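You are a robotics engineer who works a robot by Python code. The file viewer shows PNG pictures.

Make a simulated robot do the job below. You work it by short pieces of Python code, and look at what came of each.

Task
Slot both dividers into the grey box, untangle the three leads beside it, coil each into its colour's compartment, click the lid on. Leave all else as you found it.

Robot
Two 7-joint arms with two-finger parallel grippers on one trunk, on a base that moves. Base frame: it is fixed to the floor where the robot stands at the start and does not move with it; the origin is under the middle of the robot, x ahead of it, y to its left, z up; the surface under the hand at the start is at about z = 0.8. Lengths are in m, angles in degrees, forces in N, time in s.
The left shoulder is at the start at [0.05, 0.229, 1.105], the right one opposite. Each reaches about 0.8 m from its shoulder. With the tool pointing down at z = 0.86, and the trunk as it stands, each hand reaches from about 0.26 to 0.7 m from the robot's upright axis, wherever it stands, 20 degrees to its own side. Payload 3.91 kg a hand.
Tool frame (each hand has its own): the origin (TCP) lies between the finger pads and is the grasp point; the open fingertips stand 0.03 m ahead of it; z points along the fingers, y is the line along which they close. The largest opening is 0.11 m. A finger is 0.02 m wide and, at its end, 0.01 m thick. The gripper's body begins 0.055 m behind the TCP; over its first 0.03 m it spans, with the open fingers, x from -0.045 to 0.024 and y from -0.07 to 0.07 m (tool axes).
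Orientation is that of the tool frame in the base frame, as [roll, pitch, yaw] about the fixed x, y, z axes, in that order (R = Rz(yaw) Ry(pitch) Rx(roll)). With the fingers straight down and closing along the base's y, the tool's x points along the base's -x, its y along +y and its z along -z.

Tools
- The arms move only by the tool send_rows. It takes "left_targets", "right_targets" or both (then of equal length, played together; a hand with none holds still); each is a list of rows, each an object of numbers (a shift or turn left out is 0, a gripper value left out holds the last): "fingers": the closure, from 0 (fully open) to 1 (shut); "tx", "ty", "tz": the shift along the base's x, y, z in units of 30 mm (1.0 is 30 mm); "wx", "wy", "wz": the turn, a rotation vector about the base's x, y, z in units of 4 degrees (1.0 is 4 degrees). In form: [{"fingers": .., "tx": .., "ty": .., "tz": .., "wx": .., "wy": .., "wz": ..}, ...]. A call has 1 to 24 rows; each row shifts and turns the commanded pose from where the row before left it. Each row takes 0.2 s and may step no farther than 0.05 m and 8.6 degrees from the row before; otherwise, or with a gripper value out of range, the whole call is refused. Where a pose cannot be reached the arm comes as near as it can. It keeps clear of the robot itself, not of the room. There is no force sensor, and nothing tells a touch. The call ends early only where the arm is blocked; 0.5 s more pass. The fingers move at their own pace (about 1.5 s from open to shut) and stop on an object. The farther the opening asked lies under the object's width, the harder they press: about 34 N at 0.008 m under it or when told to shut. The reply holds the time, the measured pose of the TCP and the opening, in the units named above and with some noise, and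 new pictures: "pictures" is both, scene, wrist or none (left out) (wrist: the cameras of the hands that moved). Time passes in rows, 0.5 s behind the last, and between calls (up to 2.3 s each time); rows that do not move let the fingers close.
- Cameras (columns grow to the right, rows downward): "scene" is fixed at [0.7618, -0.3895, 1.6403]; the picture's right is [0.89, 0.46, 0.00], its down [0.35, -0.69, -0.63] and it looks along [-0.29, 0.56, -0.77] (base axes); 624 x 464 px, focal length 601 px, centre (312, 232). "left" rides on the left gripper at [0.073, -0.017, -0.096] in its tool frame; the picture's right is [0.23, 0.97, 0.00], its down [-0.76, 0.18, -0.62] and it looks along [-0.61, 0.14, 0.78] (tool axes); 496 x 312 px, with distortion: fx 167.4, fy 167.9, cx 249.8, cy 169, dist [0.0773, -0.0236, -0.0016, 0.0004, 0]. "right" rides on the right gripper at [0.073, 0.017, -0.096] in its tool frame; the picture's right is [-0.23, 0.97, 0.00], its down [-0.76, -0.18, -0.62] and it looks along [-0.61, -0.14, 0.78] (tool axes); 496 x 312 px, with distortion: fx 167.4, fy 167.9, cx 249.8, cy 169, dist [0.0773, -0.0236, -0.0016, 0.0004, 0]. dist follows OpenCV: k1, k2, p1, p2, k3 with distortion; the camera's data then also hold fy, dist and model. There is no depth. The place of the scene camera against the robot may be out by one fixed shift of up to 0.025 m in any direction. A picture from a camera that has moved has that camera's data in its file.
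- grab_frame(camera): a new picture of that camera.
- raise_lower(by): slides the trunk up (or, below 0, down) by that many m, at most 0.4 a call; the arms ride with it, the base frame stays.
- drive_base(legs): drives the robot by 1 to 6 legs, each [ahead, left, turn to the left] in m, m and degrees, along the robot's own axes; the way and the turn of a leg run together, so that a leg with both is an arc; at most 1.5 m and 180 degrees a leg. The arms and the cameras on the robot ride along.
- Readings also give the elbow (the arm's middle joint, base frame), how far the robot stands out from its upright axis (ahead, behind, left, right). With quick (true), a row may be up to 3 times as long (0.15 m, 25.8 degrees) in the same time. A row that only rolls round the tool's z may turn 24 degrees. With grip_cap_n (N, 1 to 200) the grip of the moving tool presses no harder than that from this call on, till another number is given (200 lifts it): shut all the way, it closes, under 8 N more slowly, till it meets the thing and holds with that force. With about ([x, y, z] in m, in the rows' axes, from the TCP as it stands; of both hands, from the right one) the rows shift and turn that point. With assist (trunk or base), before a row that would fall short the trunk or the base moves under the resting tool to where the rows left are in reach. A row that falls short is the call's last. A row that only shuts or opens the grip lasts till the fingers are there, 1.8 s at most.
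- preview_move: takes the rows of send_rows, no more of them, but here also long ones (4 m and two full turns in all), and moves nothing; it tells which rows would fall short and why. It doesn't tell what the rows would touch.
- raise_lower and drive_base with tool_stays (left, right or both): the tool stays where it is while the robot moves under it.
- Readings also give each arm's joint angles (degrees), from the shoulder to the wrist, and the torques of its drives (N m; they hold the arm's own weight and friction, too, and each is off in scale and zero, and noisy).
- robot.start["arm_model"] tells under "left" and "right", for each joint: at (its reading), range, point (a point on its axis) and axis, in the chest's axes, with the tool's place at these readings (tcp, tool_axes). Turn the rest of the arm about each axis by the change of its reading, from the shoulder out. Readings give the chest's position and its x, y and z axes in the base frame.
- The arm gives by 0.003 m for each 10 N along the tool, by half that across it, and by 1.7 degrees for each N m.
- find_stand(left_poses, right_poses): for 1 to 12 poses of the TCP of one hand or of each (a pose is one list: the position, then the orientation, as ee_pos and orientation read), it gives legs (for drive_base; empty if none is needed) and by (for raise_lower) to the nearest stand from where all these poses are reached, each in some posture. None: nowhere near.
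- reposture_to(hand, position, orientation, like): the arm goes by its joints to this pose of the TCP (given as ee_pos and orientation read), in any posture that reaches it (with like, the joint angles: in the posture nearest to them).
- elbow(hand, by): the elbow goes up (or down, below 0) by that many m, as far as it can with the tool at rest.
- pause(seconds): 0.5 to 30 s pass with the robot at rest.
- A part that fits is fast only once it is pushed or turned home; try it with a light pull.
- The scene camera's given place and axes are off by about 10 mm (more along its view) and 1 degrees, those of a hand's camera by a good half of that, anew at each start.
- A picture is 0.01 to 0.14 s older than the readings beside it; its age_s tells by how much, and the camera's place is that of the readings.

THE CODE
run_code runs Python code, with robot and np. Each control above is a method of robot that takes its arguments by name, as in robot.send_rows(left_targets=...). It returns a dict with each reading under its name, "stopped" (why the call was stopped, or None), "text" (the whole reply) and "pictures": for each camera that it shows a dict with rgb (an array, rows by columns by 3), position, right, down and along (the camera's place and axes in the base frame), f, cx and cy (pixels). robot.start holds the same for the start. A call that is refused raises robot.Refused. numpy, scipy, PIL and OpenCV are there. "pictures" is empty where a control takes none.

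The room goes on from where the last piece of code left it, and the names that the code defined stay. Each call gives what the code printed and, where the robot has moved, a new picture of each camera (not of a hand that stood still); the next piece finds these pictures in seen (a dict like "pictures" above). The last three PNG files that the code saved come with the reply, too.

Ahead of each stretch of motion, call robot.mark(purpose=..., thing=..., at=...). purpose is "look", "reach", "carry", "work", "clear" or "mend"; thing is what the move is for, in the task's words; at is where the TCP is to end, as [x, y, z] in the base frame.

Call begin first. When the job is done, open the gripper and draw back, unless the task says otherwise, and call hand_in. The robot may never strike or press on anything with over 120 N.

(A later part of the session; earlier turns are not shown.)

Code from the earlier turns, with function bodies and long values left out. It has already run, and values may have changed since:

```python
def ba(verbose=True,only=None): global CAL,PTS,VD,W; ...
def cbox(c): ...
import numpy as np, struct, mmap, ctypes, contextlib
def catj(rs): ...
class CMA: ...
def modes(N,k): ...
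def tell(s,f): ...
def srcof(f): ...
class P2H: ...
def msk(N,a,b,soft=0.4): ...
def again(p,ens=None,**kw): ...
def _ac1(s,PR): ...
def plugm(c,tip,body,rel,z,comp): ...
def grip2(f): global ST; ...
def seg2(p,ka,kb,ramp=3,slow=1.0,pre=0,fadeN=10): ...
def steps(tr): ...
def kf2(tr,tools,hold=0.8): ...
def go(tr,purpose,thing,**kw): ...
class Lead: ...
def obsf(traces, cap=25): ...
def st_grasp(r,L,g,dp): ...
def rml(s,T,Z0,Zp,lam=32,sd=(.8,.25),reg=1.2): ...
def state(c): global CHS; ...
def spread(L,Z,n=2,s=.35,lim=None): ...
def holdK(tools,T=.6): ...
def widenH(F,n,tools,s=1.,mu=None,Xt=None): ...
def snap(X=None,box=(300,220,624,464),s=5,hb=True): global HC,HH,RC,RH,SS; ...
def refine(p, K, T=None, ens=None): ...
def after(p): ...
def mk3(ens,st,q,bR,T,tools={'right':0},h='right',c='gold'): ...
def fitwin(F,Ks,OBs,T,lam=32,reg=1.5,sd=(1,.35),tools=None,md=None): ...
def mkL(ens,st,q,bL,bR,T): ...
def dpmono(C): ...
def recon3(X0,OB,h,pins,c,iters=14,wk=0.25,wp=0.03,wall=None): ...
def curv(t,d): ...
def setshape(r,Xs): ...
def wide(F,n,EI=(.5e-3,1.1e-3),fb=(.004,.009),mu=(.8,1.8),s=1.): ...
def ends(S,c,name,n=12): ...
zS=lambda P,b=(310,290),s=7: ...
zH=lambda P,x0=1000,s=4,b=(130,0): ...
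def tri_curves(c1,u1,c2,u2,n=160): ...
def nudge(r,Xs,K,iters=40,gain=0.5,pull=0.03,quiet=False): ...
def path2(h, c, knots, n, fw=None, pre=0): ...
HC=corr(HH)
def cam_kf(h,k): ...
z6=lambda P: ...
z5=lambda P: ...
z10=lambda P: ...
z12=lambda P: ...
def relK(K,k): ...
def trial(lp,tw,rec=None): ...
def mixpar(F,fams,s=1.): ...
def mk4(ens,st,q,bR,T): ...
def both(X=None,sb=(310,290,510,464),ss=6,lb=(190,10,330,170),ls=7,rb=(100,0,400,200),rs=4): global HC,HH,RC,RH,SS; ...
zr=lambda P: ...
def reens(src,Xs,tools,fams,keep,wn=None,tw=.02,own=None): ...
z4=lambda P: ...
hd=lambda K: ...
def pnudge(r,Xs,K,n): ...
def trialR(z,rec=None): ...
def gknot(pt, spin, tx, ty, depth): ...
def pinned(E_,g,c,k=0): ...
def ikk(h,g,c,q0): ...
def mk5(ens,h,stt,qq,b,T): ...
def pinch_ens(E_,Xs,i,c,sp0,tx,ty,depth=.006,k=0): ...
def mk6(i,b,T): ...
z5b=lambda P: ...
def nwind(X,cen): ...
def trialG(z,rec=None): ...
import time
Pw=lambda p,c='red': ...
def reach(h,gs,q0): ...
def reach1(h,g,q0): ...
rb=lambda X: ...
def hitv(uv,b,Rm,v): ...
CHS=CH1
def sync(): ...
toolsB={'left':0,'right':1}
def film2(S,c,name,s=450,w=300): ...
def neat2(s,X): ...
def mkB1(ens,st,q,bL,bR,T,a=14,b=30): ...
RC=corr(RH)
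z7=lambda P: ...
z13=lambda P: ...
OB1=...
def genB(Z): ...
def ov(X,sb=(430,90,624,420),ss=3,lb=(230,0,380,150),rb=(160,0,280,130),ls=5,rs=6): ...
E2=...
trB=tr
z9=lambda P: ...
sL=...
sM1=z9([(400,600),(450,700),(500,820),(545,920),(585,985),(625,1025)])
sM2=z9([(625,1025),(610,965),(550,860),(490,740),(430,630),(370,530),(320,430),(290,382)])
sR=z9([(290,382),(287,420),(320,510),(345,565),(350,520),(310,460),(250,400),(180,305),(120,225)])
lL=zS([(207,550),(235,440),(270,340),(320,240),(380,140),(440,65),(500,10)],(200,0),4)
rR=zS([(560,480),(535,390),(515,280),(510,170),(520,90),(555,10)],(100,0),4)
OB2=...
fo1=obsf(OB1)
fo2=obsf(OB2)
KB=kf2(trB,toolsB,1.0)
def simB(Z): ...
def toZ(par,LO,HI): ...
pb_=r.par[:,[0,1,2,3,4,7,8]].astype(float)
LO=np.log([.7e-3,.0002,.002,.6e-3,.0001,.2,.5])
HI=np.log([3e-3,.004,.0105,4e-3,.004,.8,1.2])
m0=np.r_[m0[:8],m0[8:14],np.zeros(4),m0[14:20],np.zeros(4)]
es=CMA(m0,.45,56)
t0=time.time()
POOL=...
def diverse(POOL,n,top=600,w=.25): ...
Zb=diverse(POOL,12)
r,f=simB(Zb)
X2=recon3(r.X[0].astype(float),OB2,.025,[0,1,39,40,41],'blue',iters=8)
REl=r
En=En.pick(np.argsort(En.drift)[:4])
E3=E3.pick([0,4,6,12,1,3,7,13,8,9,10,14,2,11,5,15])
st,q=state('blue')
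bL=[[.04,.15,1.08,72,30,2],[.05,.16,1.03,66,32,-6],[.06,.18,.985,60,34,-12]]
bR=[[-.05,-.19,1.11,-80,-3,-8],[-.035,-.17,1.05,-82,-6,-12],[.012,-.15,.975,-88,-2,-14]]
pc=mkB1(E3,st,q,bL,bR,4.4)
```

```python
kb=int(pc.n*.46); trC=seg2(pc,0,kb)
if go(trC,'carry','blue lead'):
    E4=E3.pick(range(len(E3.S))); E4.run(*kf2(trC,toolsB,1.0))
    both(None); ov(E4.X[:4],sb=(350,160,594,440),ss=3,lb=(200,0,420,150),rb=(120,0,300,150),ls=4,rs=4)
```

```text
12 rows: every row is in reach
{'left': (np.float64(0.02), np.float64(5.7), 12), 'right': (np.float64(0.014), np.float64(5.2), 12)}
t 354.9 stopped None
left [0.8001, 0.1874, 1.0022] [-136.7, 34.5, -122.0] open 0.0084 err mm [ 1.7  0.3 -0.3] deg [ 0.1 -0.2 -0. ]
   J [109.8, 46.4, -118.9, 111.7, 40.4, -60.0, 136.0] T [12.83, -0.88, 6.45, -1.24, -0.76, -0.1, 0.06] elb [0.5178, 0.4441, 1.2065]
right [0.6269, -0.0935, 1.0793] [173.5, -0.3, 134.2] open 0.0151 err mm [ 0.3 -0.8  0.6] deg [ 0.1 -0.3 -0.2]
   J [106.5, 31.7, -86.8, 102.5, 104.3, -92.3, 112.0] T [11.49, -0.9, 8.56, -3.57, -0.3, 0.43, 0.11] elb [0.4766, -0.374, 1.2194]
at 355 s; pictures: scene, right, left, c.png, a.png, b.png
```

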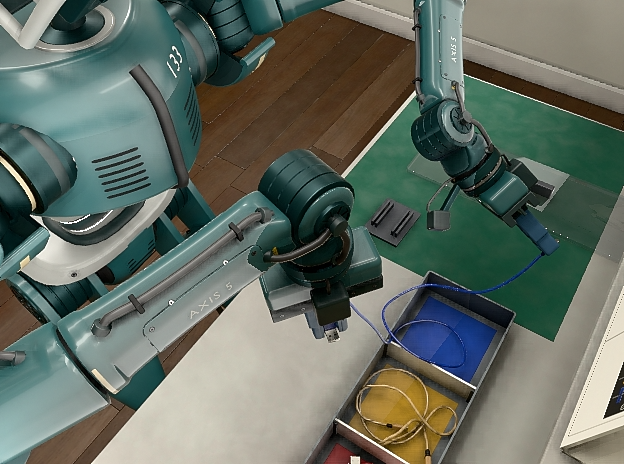

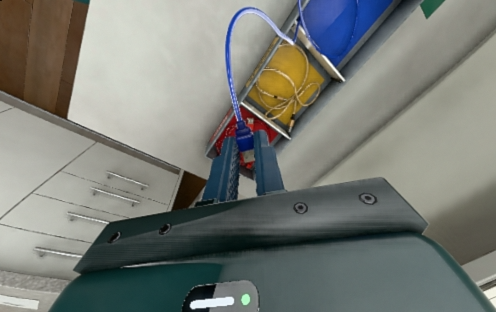

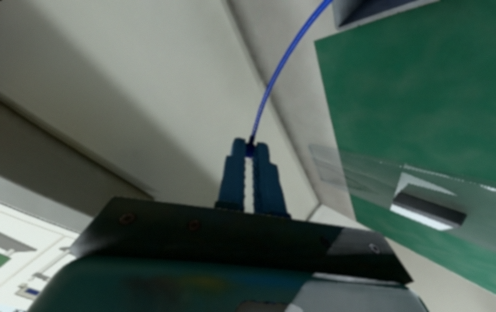

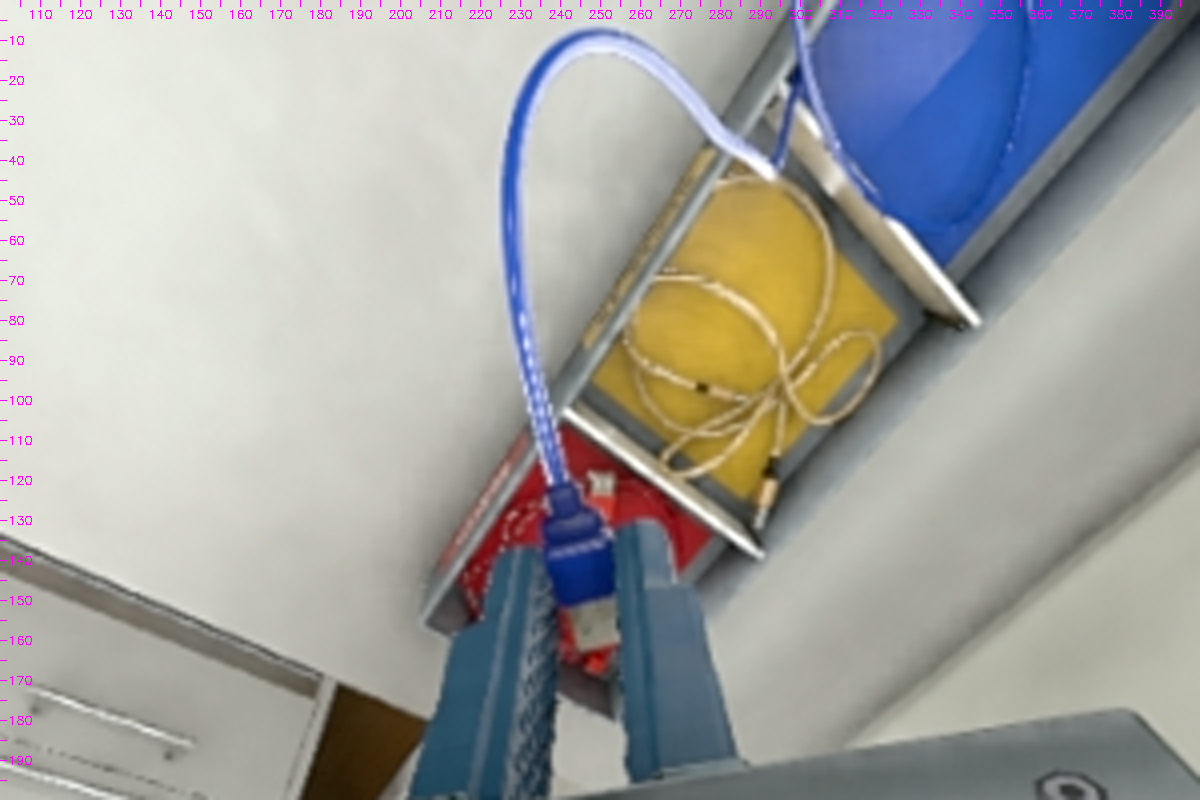

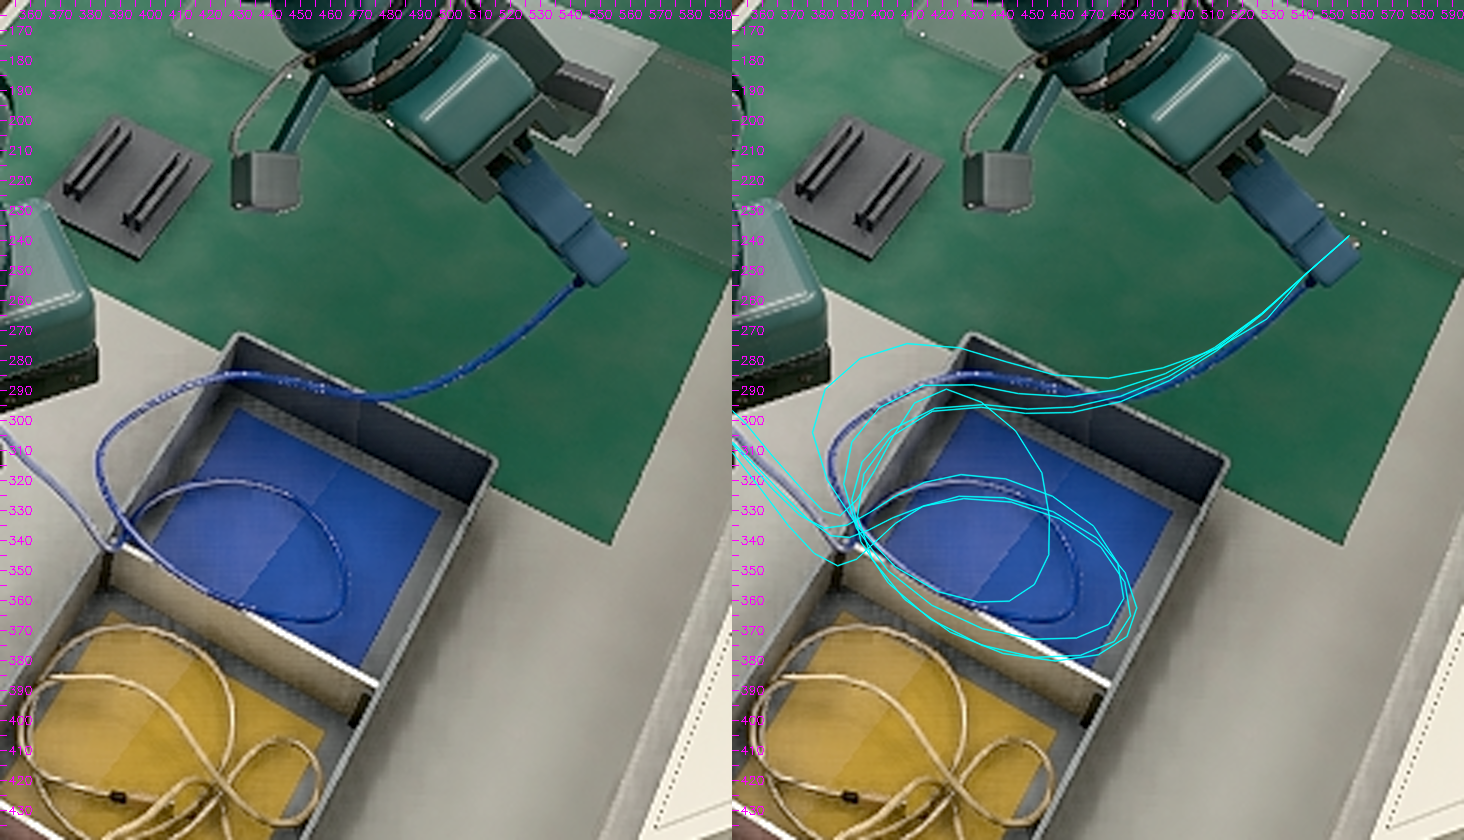

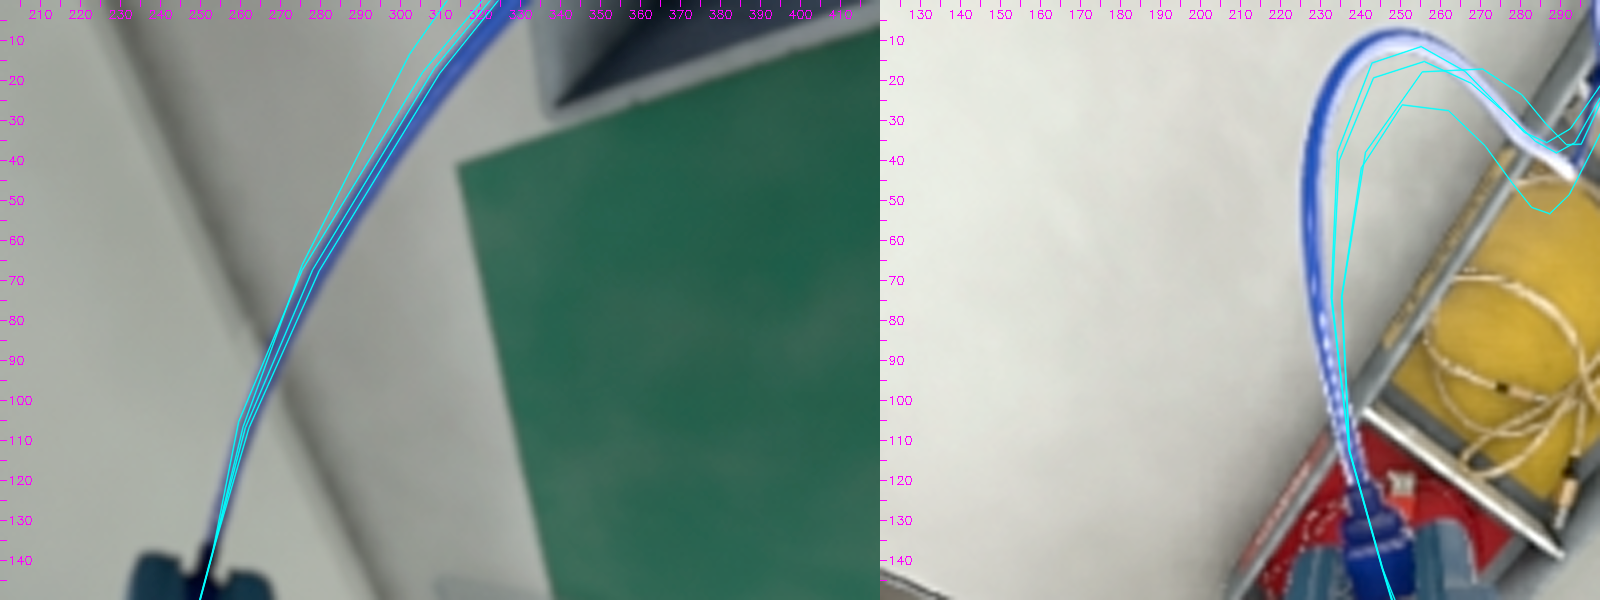

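```python
z3=lambda P:zS(P,(350,160),3); z4=lambda P:zS(P,(100,0),4)
sA=z3([(578,285),(540,315),(500,348),(455,378),(410,393),(365,398),(320,389),(275,377),(230,375),(185,387),(140,410),(110,437),(99,467),(108,503),(128,535)])
sB=z3([(160,568),(205,593),(250,610),(295,622),(330,615),(346,585),(340,545),(315,510),(280,487),(240,481),(195,488),(160,503),(135,527)])
sC=z3([(113,545),(90,525),(60,490),(30,462),(3,435)])
rA=z4([(560,480),(540,400),(520,300),(510,190),(522,100),(555,52),(600,38),(650,55),(695,100),(730,145),(772,175),(785,130),(797,80)]); rB=z4([(798,0),(812,80),(840,155),(880,205),(930,232),(975,210),(1005,160),(1025,90),(1030,10)])
lA=zS([(207,550),(230,450),(265,350),(320,245),(385,150),(450,70),(515,5)],(200,0),4)
OB3=[(W['S'],sA,(0,17),1),(W['S'],sB,(13,31),1),(W['S'],sC,(27,39),1),(RC,rA,(26,40),.7),(RC,rB,(11,24),1),(HC,lA,(0,8),.5)]
fo3=obsf(OB3); print(fo3(E4.X).round(1)); KC=kf2(trC,toolsB,1.0)
X3=recon3(E4.X[1].astype(float),OB3,.025,[0,1,39,40,41],'blue',iters=10); print(fo3(X3[None])); print((X3-cbox('blue')*[1,1,0])[8:36:2].round(3))
def simC(Z):
    r=genB(Z); d0=r.d0; a=fo1(r.X); r.run(*KB); b=fo2(r.X); r.run(*KC); c=fo3(r.X); r.ab=np.c_[a,b,c,d0]; return r,np.nan_to_num(.7*a+.7*b+1.4*c+.3*d0+.02*(Z**2).sum(1),nan=99)
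Z0=np.array([z for f,z in POOL[:250]]); r,f=simC(Z0); m0=Z0[np.argsort(f)[:15]].mean(0); print(np.sort(f)[:5])
es=CMA(m0,.4,56); t0=time.time(); POOL=list(zip(f,Z0))
while time.time()-t0<100:
    Z=es.ask(); r,f=simC(Z); tell(es,f); POOL+=list(zip(f,Z))
    if es.it%12==1: print(es.it,np.median(f).round(2),f.min().round(2),(r.par[f.argmin(),[0,1,2,3,4,7,8]]*1e3).round(2))
POOL.sort(key=lambda a:a[0]); Zb=diverse(POOL,12,400); r,f=simC(Zb); REl=r; print(np.c_[r.ab.round(1),(r.par[:,[0,1,2,3,4,7,8]]*1e3).round(2),(1.4/(1+np.exp(-1.5*Zb[:,7]))).round(2)])
ov(np.r_[X3[None],r.X[:2]],sb=(350,230,574,400),ss=4,lb=(200,0,420,150),rb=(200,0,380,150),ls=4,rs=4); film2(np.r_[X3[None],r.X[:5]][:,None],'blue','c.png')
```

```text
[ 6.6  7.9  5.2  6.8  5.6  5.8  6.2  5.   6.4  6.9  6.1  6.4  6.9 10.5  6.8  8.1]
[2.211]
[[-0.053  0.009  0.897]
 [-0.086 -0.022  0.876]
 [-0.076 -0.062  0.855]
 [-0.029 -0.075  0.851]
 [ 0.018 -0.075  0.868]
 [ 0.045 -0.061  0.858]
 [ 0.04  -0.035  0.817]
 [ 0.024  0.008  0.804]
 [-0.022  0.012  0.82 ]
 [-0.052 -0.023  0.836]
 [-0.063 -0.068  0.853]
 [-0.063 -0.102  0.89 ]
 [-0.075 -0.115  0.936]
 [-0.106 -0.121  0.974]]
[13.629 13.71  13.919 13.981 14.102]
1 19.62 14.76 [  1.65   1.49   6.05   1.26   3.04 209.31 798.55]
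13 18.21 13.4 [  1.65   1.46   9.31   1.16   2.61 248.12 856.51]
25 16.7 13.24 [  1.7    1.75   9.45   1.93   2.35 309.78 985.93]
37 19.22 14.08 [   1.33    1.76    7.92    1.45    3.14  273.16 1031.53]
49 18.35 13.75 [   1.61    2.16    5.62    2.15    2.01  411.61 1015.3 ]
61 15.8 12.61 [   1.37    1.97    4.4     2.      1.13  265.81 1105.84]
[[   3.5     3.3     3.8     1.8     1.52    2.46    8.09    2.52    1.37  426.04 1151.07    0.98]
 [   3.3     3.6     5.4     2.5     1.24    1.03    9.4     1.37    2.96  208.98  647.54    1.14]
 [   3.3     3.7     5.9     2.      1.41    0.61    9.15    1.59    0.59  252.06  814.55    1.02]
 [   4.4     3.7     4.6     3.      1.94    0.94    9.53    1.75    2.75  218.89  956.44    1.04]
 [   4.7     4.2     4.7     2.2     1.72    1.45    7.62    1.67    3.37  353.08  891.12    1.04]
 [   3.9     3.9     5.1     2.1     1.48    1.84    7.3     1.6     3.02  224.45  834.33    1.05]
 [   2.9     4.5     3.5     2.5     1.37    1.97    4.4     2.      1.13  265.81 1105.84    1.07]
 [   4.1     2.6     5.3     2.5     1.76    2.31    9.03    1.63    1.61  205.28  953.04    1.15]
 [   3.2     4.7     4.2     2.1     1.68    1.85    8.76    1.75    2.25  255.44 1013.23    1.04]
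 [   3.1     3.      5.1     2.2     1.65    1.46    9.31    1.16    2.61  248.12  856.51    1.04]
 [   3.3     5.3     3.5     2.5     1.64    1.45    6.37    1.93    1.43  261.44 1060.93    1.04]
 [   4.2     4.2     4.3     2.      1.53    1.9     8.37    2.51    1.98  291.08 1105.19    1.07]]
at 355 s; pictures: a.png, b.png, c.png
```

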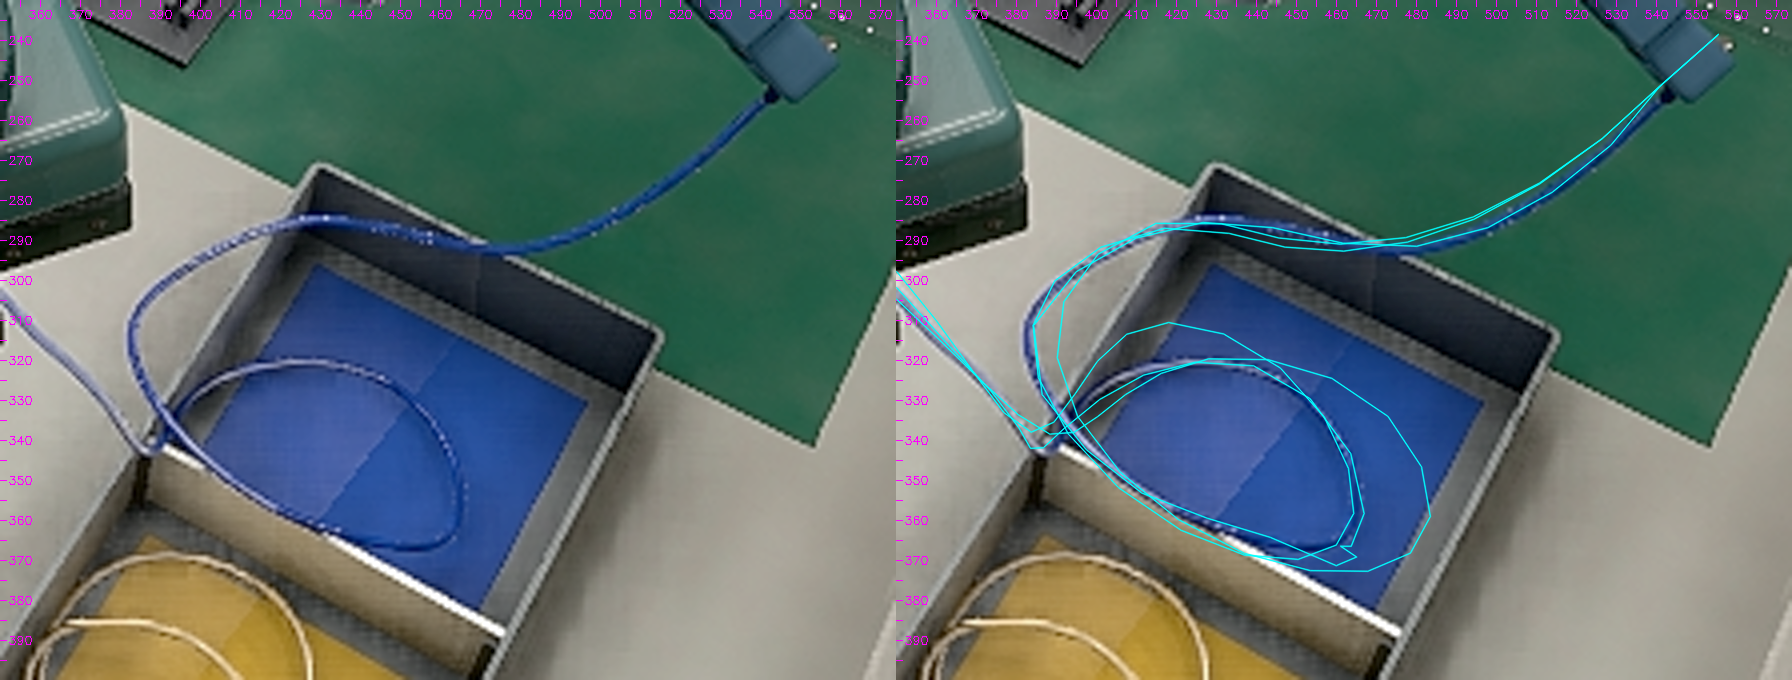

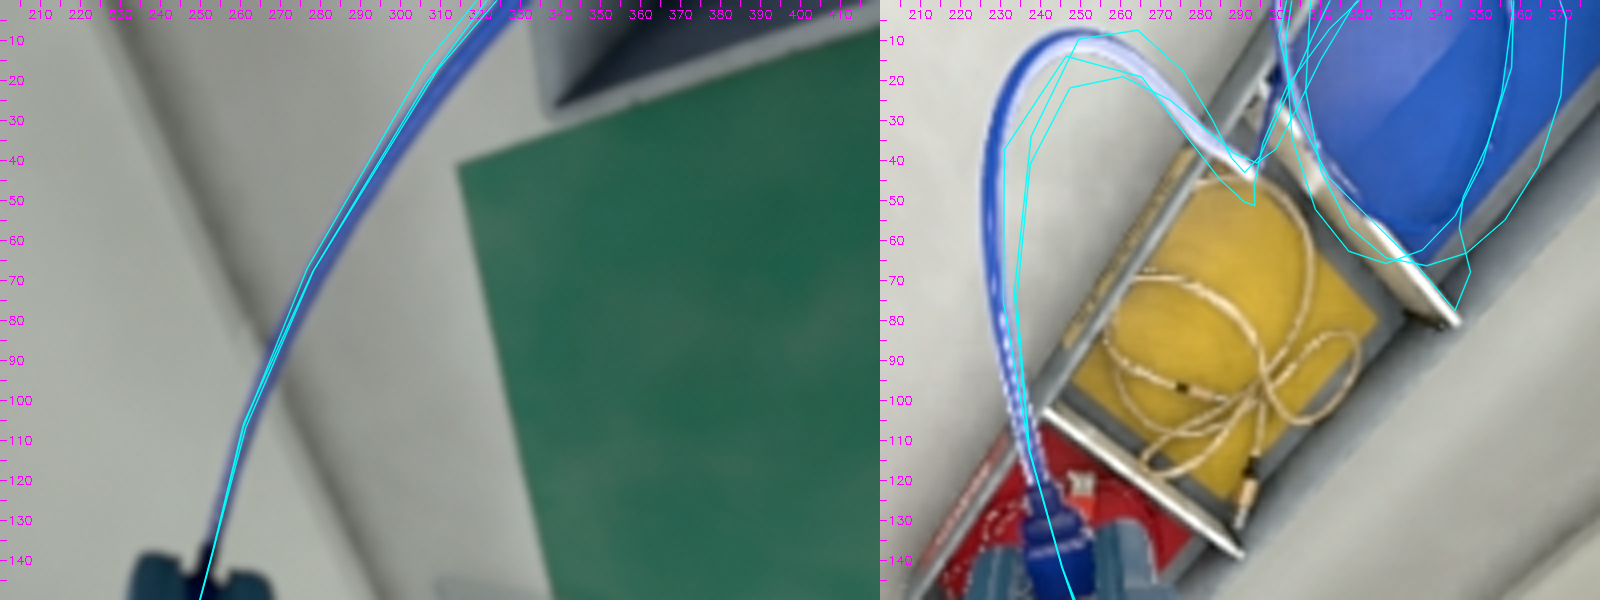

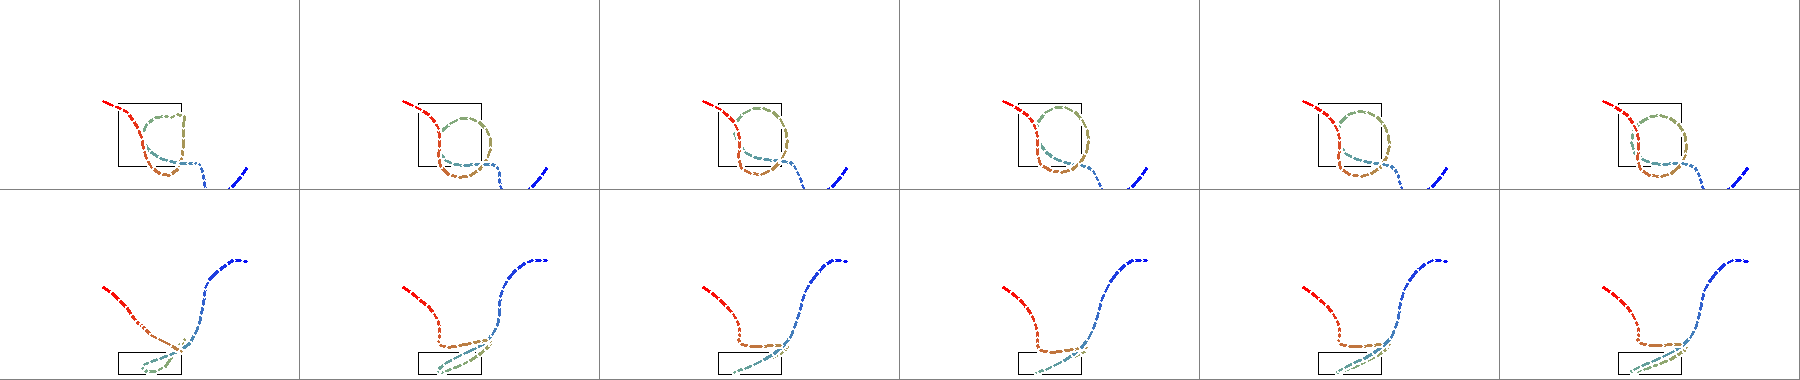

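```python
E5=catj([REl,E4.pick([7,11,15,3])]); E5=E5.pick([0,6,10,12,8,1,3,13,9,11,5,14,2,4,7]); st,q=state('blue'); print(st,CHS[0])
def mkB2(ens,st,q,bL,bR,T,rel='left',a=0,b=31):
    p=P2H(ens,'blue',toolsB,st,q,{'left':np.array(bL,float),'right':np.array(bR,float)},T,np.array([.022,.022,.016,14,10,10]),rel); p.sgn=1; p.mask=msk(41,a,b); p.wr=(a,b); p.wmin=(b-a)*.025/.42; p.wt=.5; p.tmin=p.wmin-.1; p.wneat=4; p.rn=.048; p.wn=.3; p.wlow=.05; p.dmax=.56; p.wtop=10; p.ztop=.835; p.wi=.4; p.ws=1.5; return p
bL=[[.075,.10,.985,42,60,0],[.07,.07,.95,10,45,-5],[.055,.025,.915,-40,22,-5],[.035,-.015,.88,-100,8,-5],[0,-.035,.85,-160,0,-5]]
bR=[[-.03,-.18,1.04,-50,15,4],[.01,-.19,.99,-62,22,4],[0,-.22,.97,-68,20,10],[-.01,-.24,.96,-70,15,14],[-.02,-.24,.96,-70,12,16]]
pd=mkB2(E5,st,q,bL,bR,7.0); pd.show(); pd.opt(200,48,2,(1.,.4)); film2(pd.S[1:,0,:4],'blue','b.png'); ends(pd.S[-1,0],'blue','c.png')
```

```text
{'left': array([ 0.048,  0.092,  1.003, 44.033, 52.761,  4.583]), 'right': array([ -0.094,  -0.205,   1.079, -45.646,   3.66 ,   5.053])} [0.205 0.034 1.139]
f 6.12 arm 0.50 out [ 9  9  8  0  9  9  9  0  8  4  7  6 13  1  8] wind [1.  0.6 0.3 2.  1.  0.3 0.5 2.1 1.1 1.3 0.7 1.6] turn [1.4 1.5 1.5 1.7 1.4 1.5 1.5 1.7 1.6 1.6 1.4 1.6]
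left E 0.0000 cl 0.002 qend [  87.   22. -104.   77.   94.  -70. -100.]
[[   0.048    0.092    1.003   44.      53.       5.   ]
 [   0.075    0.1      0.985   42.      60.       0.   ]
 [   0.07     0.07     0.95    10.      45.      -5.   ]
 [   0.055    0.025    0.915  -40.      22.      -5.   ]
 [   0.035   -0.015    0.88  -100.       8.      -5.   ]
 [   0.      -0.035    0.85  -160.       0.      -5.   ]]
right E 0.0000 cl 0.052 qend [ 91.  41. -91. 100.  88. -69. 124.]
[[ -0.094  -0.205   1.079 -46.      4.      5.   ]
 [ -0.03   -0.18    1.04  -50.     15.      4.   ]
 [  0.01   -0.19    0.99  -62.     22.      4.   ]
 [  0.     -0.22    0.97  -68.     20.     10.   ]
 [ -0.01   -0.24    0.96  -70.     15.     14.   ]
 [ -0.02   -0.24    0.96  -70.     12.     16.   ]]
gap 0.075
it 105 med 5.87 -> 1.55
f 0.39 arm 0.30 out [0 0 0 0 0 0 0 0 0 0 0 0 0 0 0] wind [2.  2.  2.  1.9 1.9 1.9 1.9 2.  1.9 2.  1.9 1.9] turn [1.8 1.8 1.8 1.8 1.8 1.7 1.8 1.8 1.8 1.8 1.8 1.8]
left E 0.0001 cl 0.006 qend [  90.   29. -110.   80.   95.  -53.  -72.]
[[   0.048    0.092    1.003   44.      53.       5.   ]
 [   0.131    0.064    0.952   28.      65.      17.   ]
 [   0.065    0.111    0.953   -2.      53.       3.   ]
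 [   0.009    0.034    0.901  -41.      37.      -9.   ]
 [   0.031    0.016    0.922  -85.      22.     -14.   ]
 [   0.03    -0.008    0.847 -128.      10.     -14.   ]]
right E 0.0002 cl 0.031 qend [ 67.  30. -82.  95.  12. -54. 150.]
[[ -0.094  -0.205   1.079 -46.      4.      5.   ]
 [ -0.02   -0.165   1.011 -54.     24.     20.   ]
 [  0.004  -0.196   1.039 -57.     20.     10.   ]
 [  0.043  -0.15    0.967 -93.     25.     10.   ]
 [  0.031  -0.186   0.946 -82.     32.     27.   ]
 [  0.095  -0.185   0.932 -71.     61.     16.   ]]
gap 0.045
at 355 s; pictures: b.png, c.png
```

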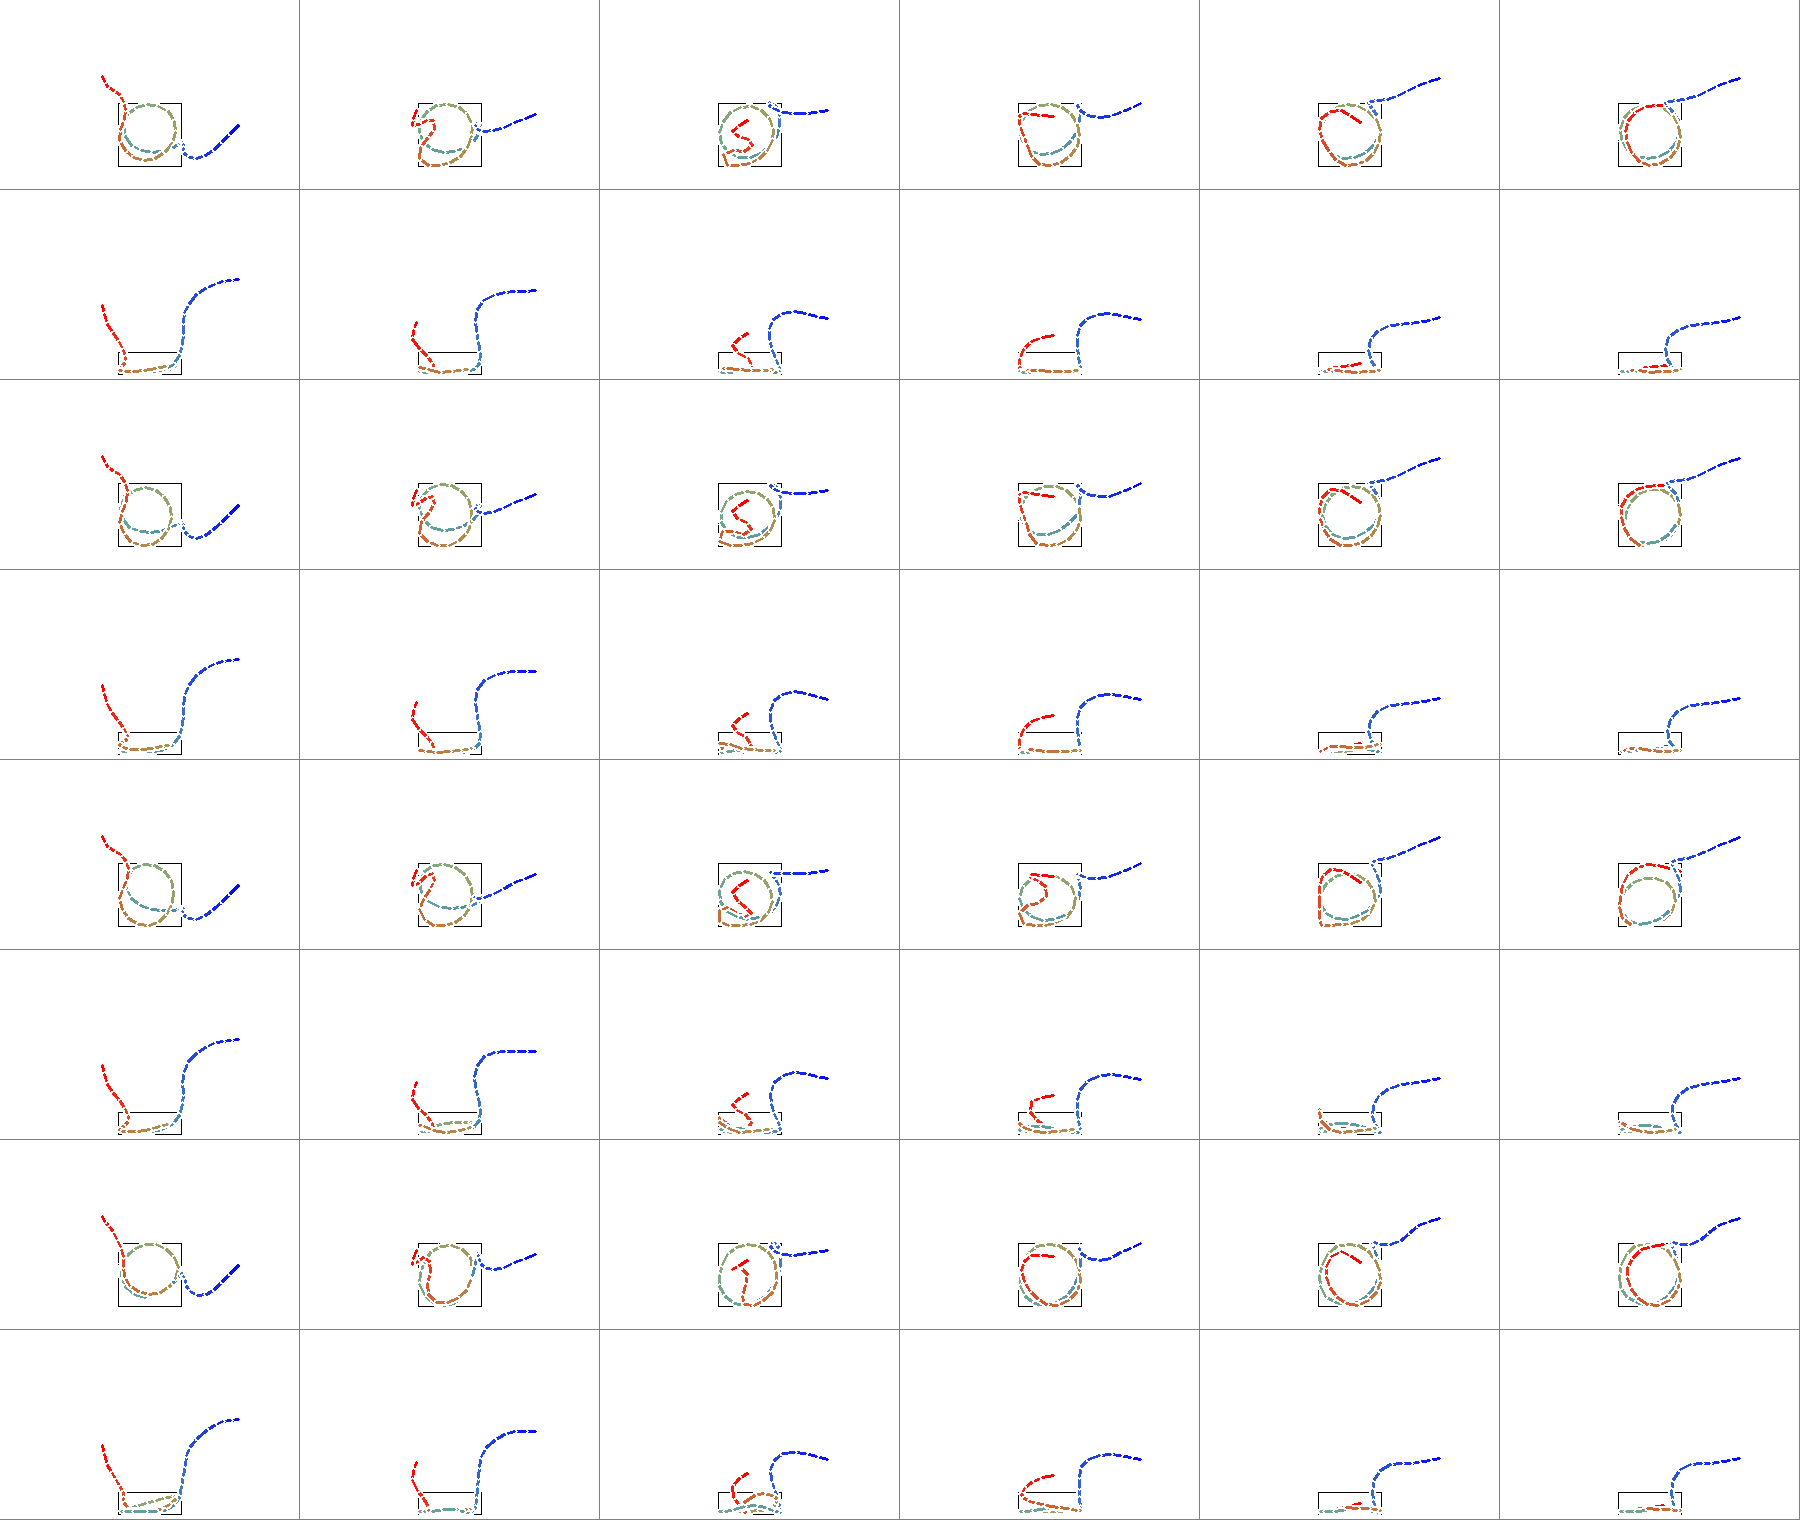

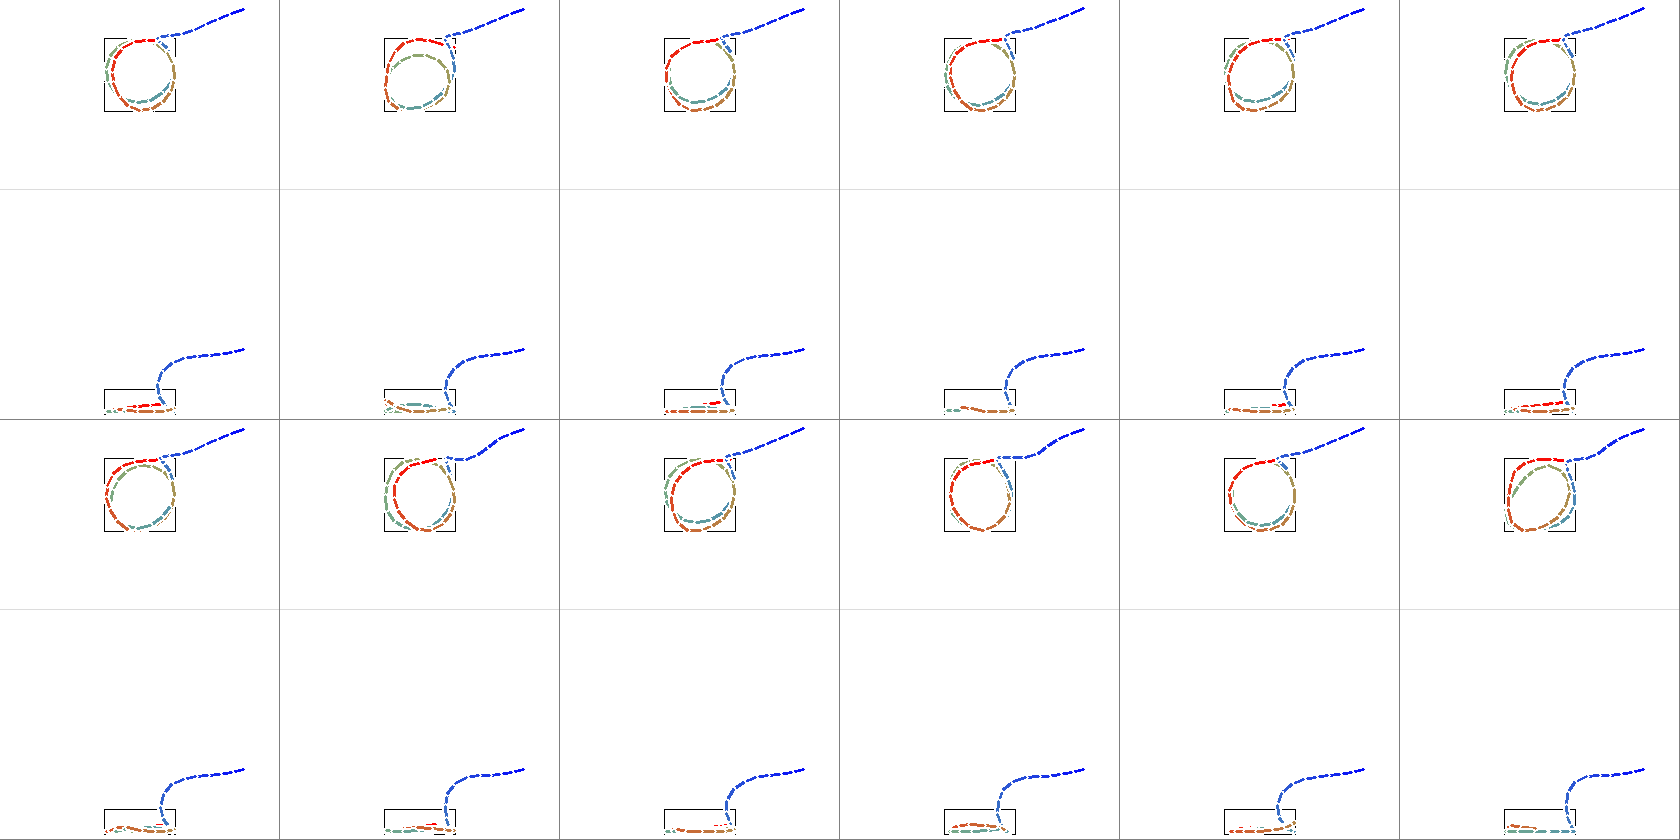

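```python
pd2=again(pd,ws=5)
pd2.base['right'][:]=[[-.025,-.172,1.025,-53,22,15],[.008,-.18,1.01,-62,23,12],[.036,-.165,.972,-82,26,14],[.05,-.18,.948,-80,38,20],[.085,-.185,.935,-72,52,16]]
pd2.base['left'][:]=[[.112,.075,.96,28,63,12],[.075,.095,.945,-2,53,3],[.025,.045,.912,-41,37,-8],[.03,.016,.90,-85,22,-13],[.03,-.008,.847,-128,10,-14]]
pd2.show(); pd2.opt(70,40,3,(.5,.35)); ends(pd2.S[-1,0],'blue','c.png')
```

```text
f 2.26 arm 0.49 out [0 5 9 0 0 0 0 0 7 0 0 0 0 9 6] wind [2.  1.8 1.4 2.  2.  2.  1.9 2.  1.6 2.  1.9 2. ] turn [1.8 1.5 1.6 1.9 1.8 1.8 1.8 1.9 1.6 1.8 1.8 1.8]
left E 0.0000 cl 0.005 qend [  90.   29. -110.   80.   95.  -53.  -72.]
[[   0.048    0.092    1.003   44.      53.       5.   ]
 [   0.112    0.075    0.96    28.      63.      12.   ]
 [   0.075    0.095    0.945   -2.      53.       3.   ]
 [   0.025    0.045    0.912  -41.      37.      -8.   ]
 [   0.03     0.016    0.9    -85.      22.     -13.   ]
 [   0.03    -0.008    0.847 -128.      10.     -14.   ]]
right E 0.0001 cl 0.043 qend [ 73.  30. -85.  95.  29. -55. 147.]
[[ -0.094  -0.205   1.079 -46.      4.      5.   ]
 [ -0.025  -0.172   1.025 -53.     22.     15.   ]
 [  0.008  -0.18    1.01  -62.     23.     12.   ]
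 [  0.036  -0.165   0.972 -82.     26.     14.   ]
 [  0.05   -0.18    0.948 -80.     38.     20.   ]
 [  0.085  -0.185   0.935 -72.     52.     16.   ]]
gap 0.054
it 32 med 2.18 -> 1.25
f 0.71 arm 0.60 out [0 0 0 0 0 0 0 0 0 0 0 0 0 0 0] wind [1.9 1.9 2.  1.9 1.9 1.9 1.9 2.  1.8 1.9 1.9 2. ] turn [1.8 1.8 1.8 1.8 1.8 1.8 1.8 1.8 1.7 1.8 1.8 1.9]
left E 0.0003 cl -0.001 qend [  91.   34. -113.   87.   89.  -45.  -53.]
[[   0.048    0.092    1.003   44.      53.       5.   ]
 [   0.123    0.072    0.959   36.      61.      11.   ]
 [   0.056    0.093    0.938   -3.      51.       5.   ]
 [   0.036    0.05     0.902  -44.      43.      -7.   ]
 [   0.055    0.013    0.929  -81.      22.     -18.   ]
 [   0.02     0.       0.842 -114.      15.     -16.   ]]
right E 0.0001 cl 0.022 qend [ 73.  25. -84.  88.  24. -46. 137.]
[[ -0.094  -0.205   1.079 -46.      4.      5.   ]
 [ -0.03   -0.174   1.026 -57.      6.     13.   ]
 [  0.036  -0.161   1.007 -57.     29.     17.   ]
 [  0.051  -0.176   0.981 -64.     30.     17.   ]
 [  0.044  -0.186   0.953 -79.     47.     21.   ]
 [  0.109  -0.143   0.954 -57.     57.     24.   ]]
gap 0.042
at 355 s; pictures: c.png
```

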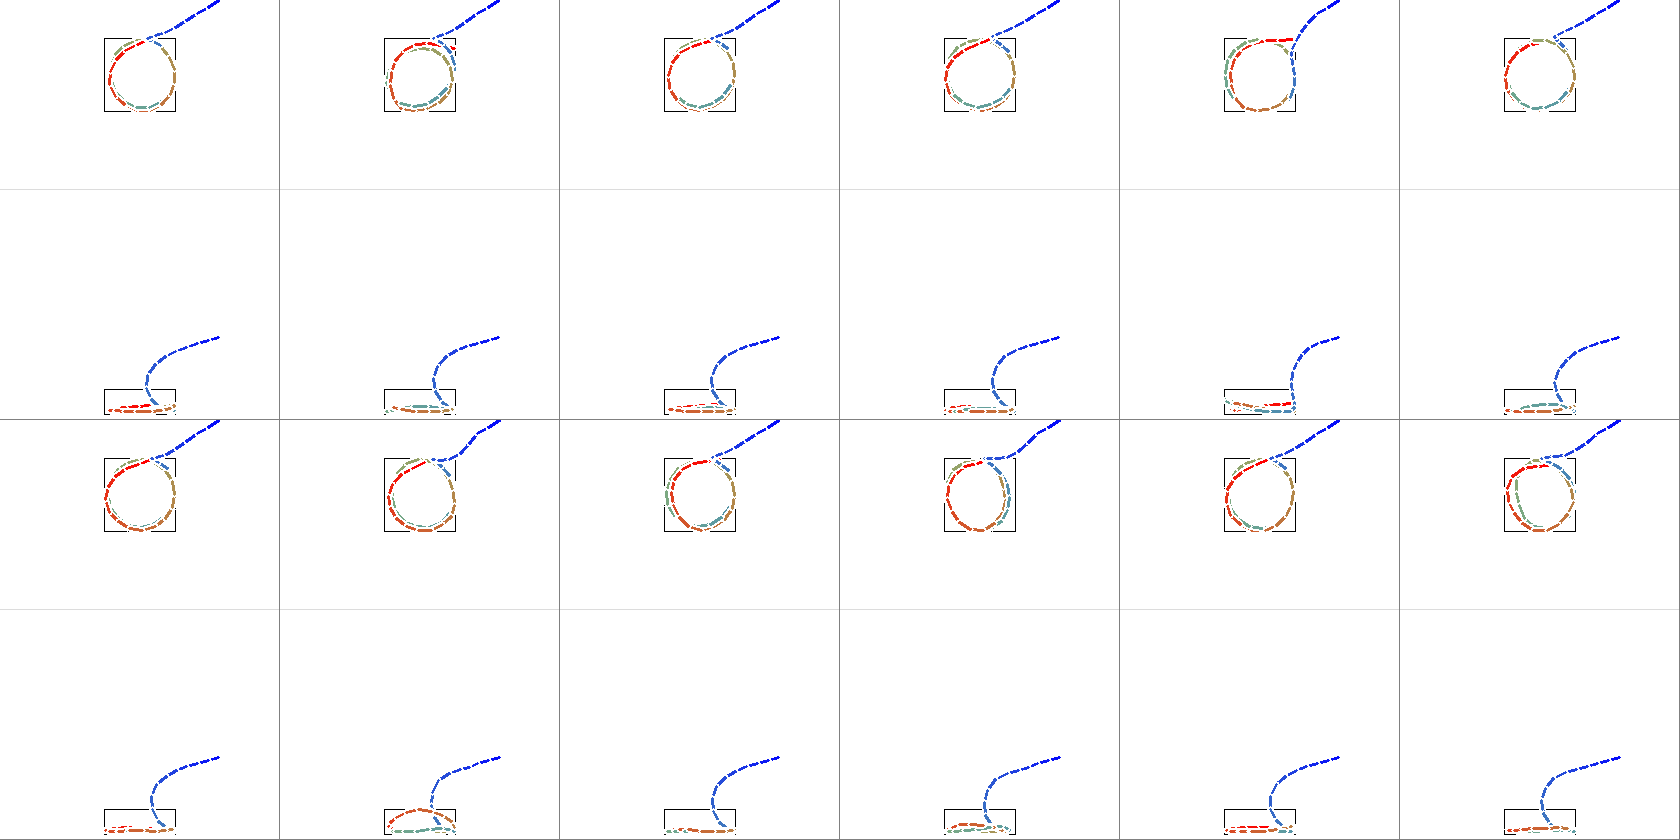

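```python
kb=int(pd2.n*.34); trD=seg2(pd2,0,kb,slow=1.1)
if go(trD,'work','blue lead'):
    E6=E5.pick(range(len(E5.S))); E6.run(*kf2(trD,toolsB,1.0))
    both(None); ov(E6.X[:4],sb=(360,230,594,420),ss=4,lb=(200,0,460,150),rb=(150,0,400,150),ls=3,rs=4)
```

```text
15 rows: every row is in reach
{'left': (np.float64(0.016), np.float64(5.1), 15), 'right': (np.float64(0.012), np.float64(3.6), 15)}
t 358.3 stopped None
left [0.8404, 0.1773, 0.9498] [-163.5, 55.0, -156.9] open 0.0084 err mm [ 1.5 -1.6  1.4] deg [ 0.   0.  -0.1]
   J [103.4, 37.6, -123.4, 100.8, 31.1, -58.1, 113.7] T [14.69, -0.35, 6.13, -1.27, -0.73, -0.12, 0.0] elb [0.5457, 0.4053, 1.1836]
right [0.7384, -0.0622, 1.014] [153.7, 0.2, 122.4] open 0.0151 err mm [1.3 0.1 1.2] deg [-0.1  0.2  0.2]
   J [97.8, 27.7, -91.7, 93.1, 84.3, -68.3, 119.2] T [12.58, -0.86, 8.75, -2.67, -0.51, 0.76, 0.04] elb [0.498, -0.353, 1.1729]
at 358 s; pictures: scene, right, left, c.png, a.png, b.png
```

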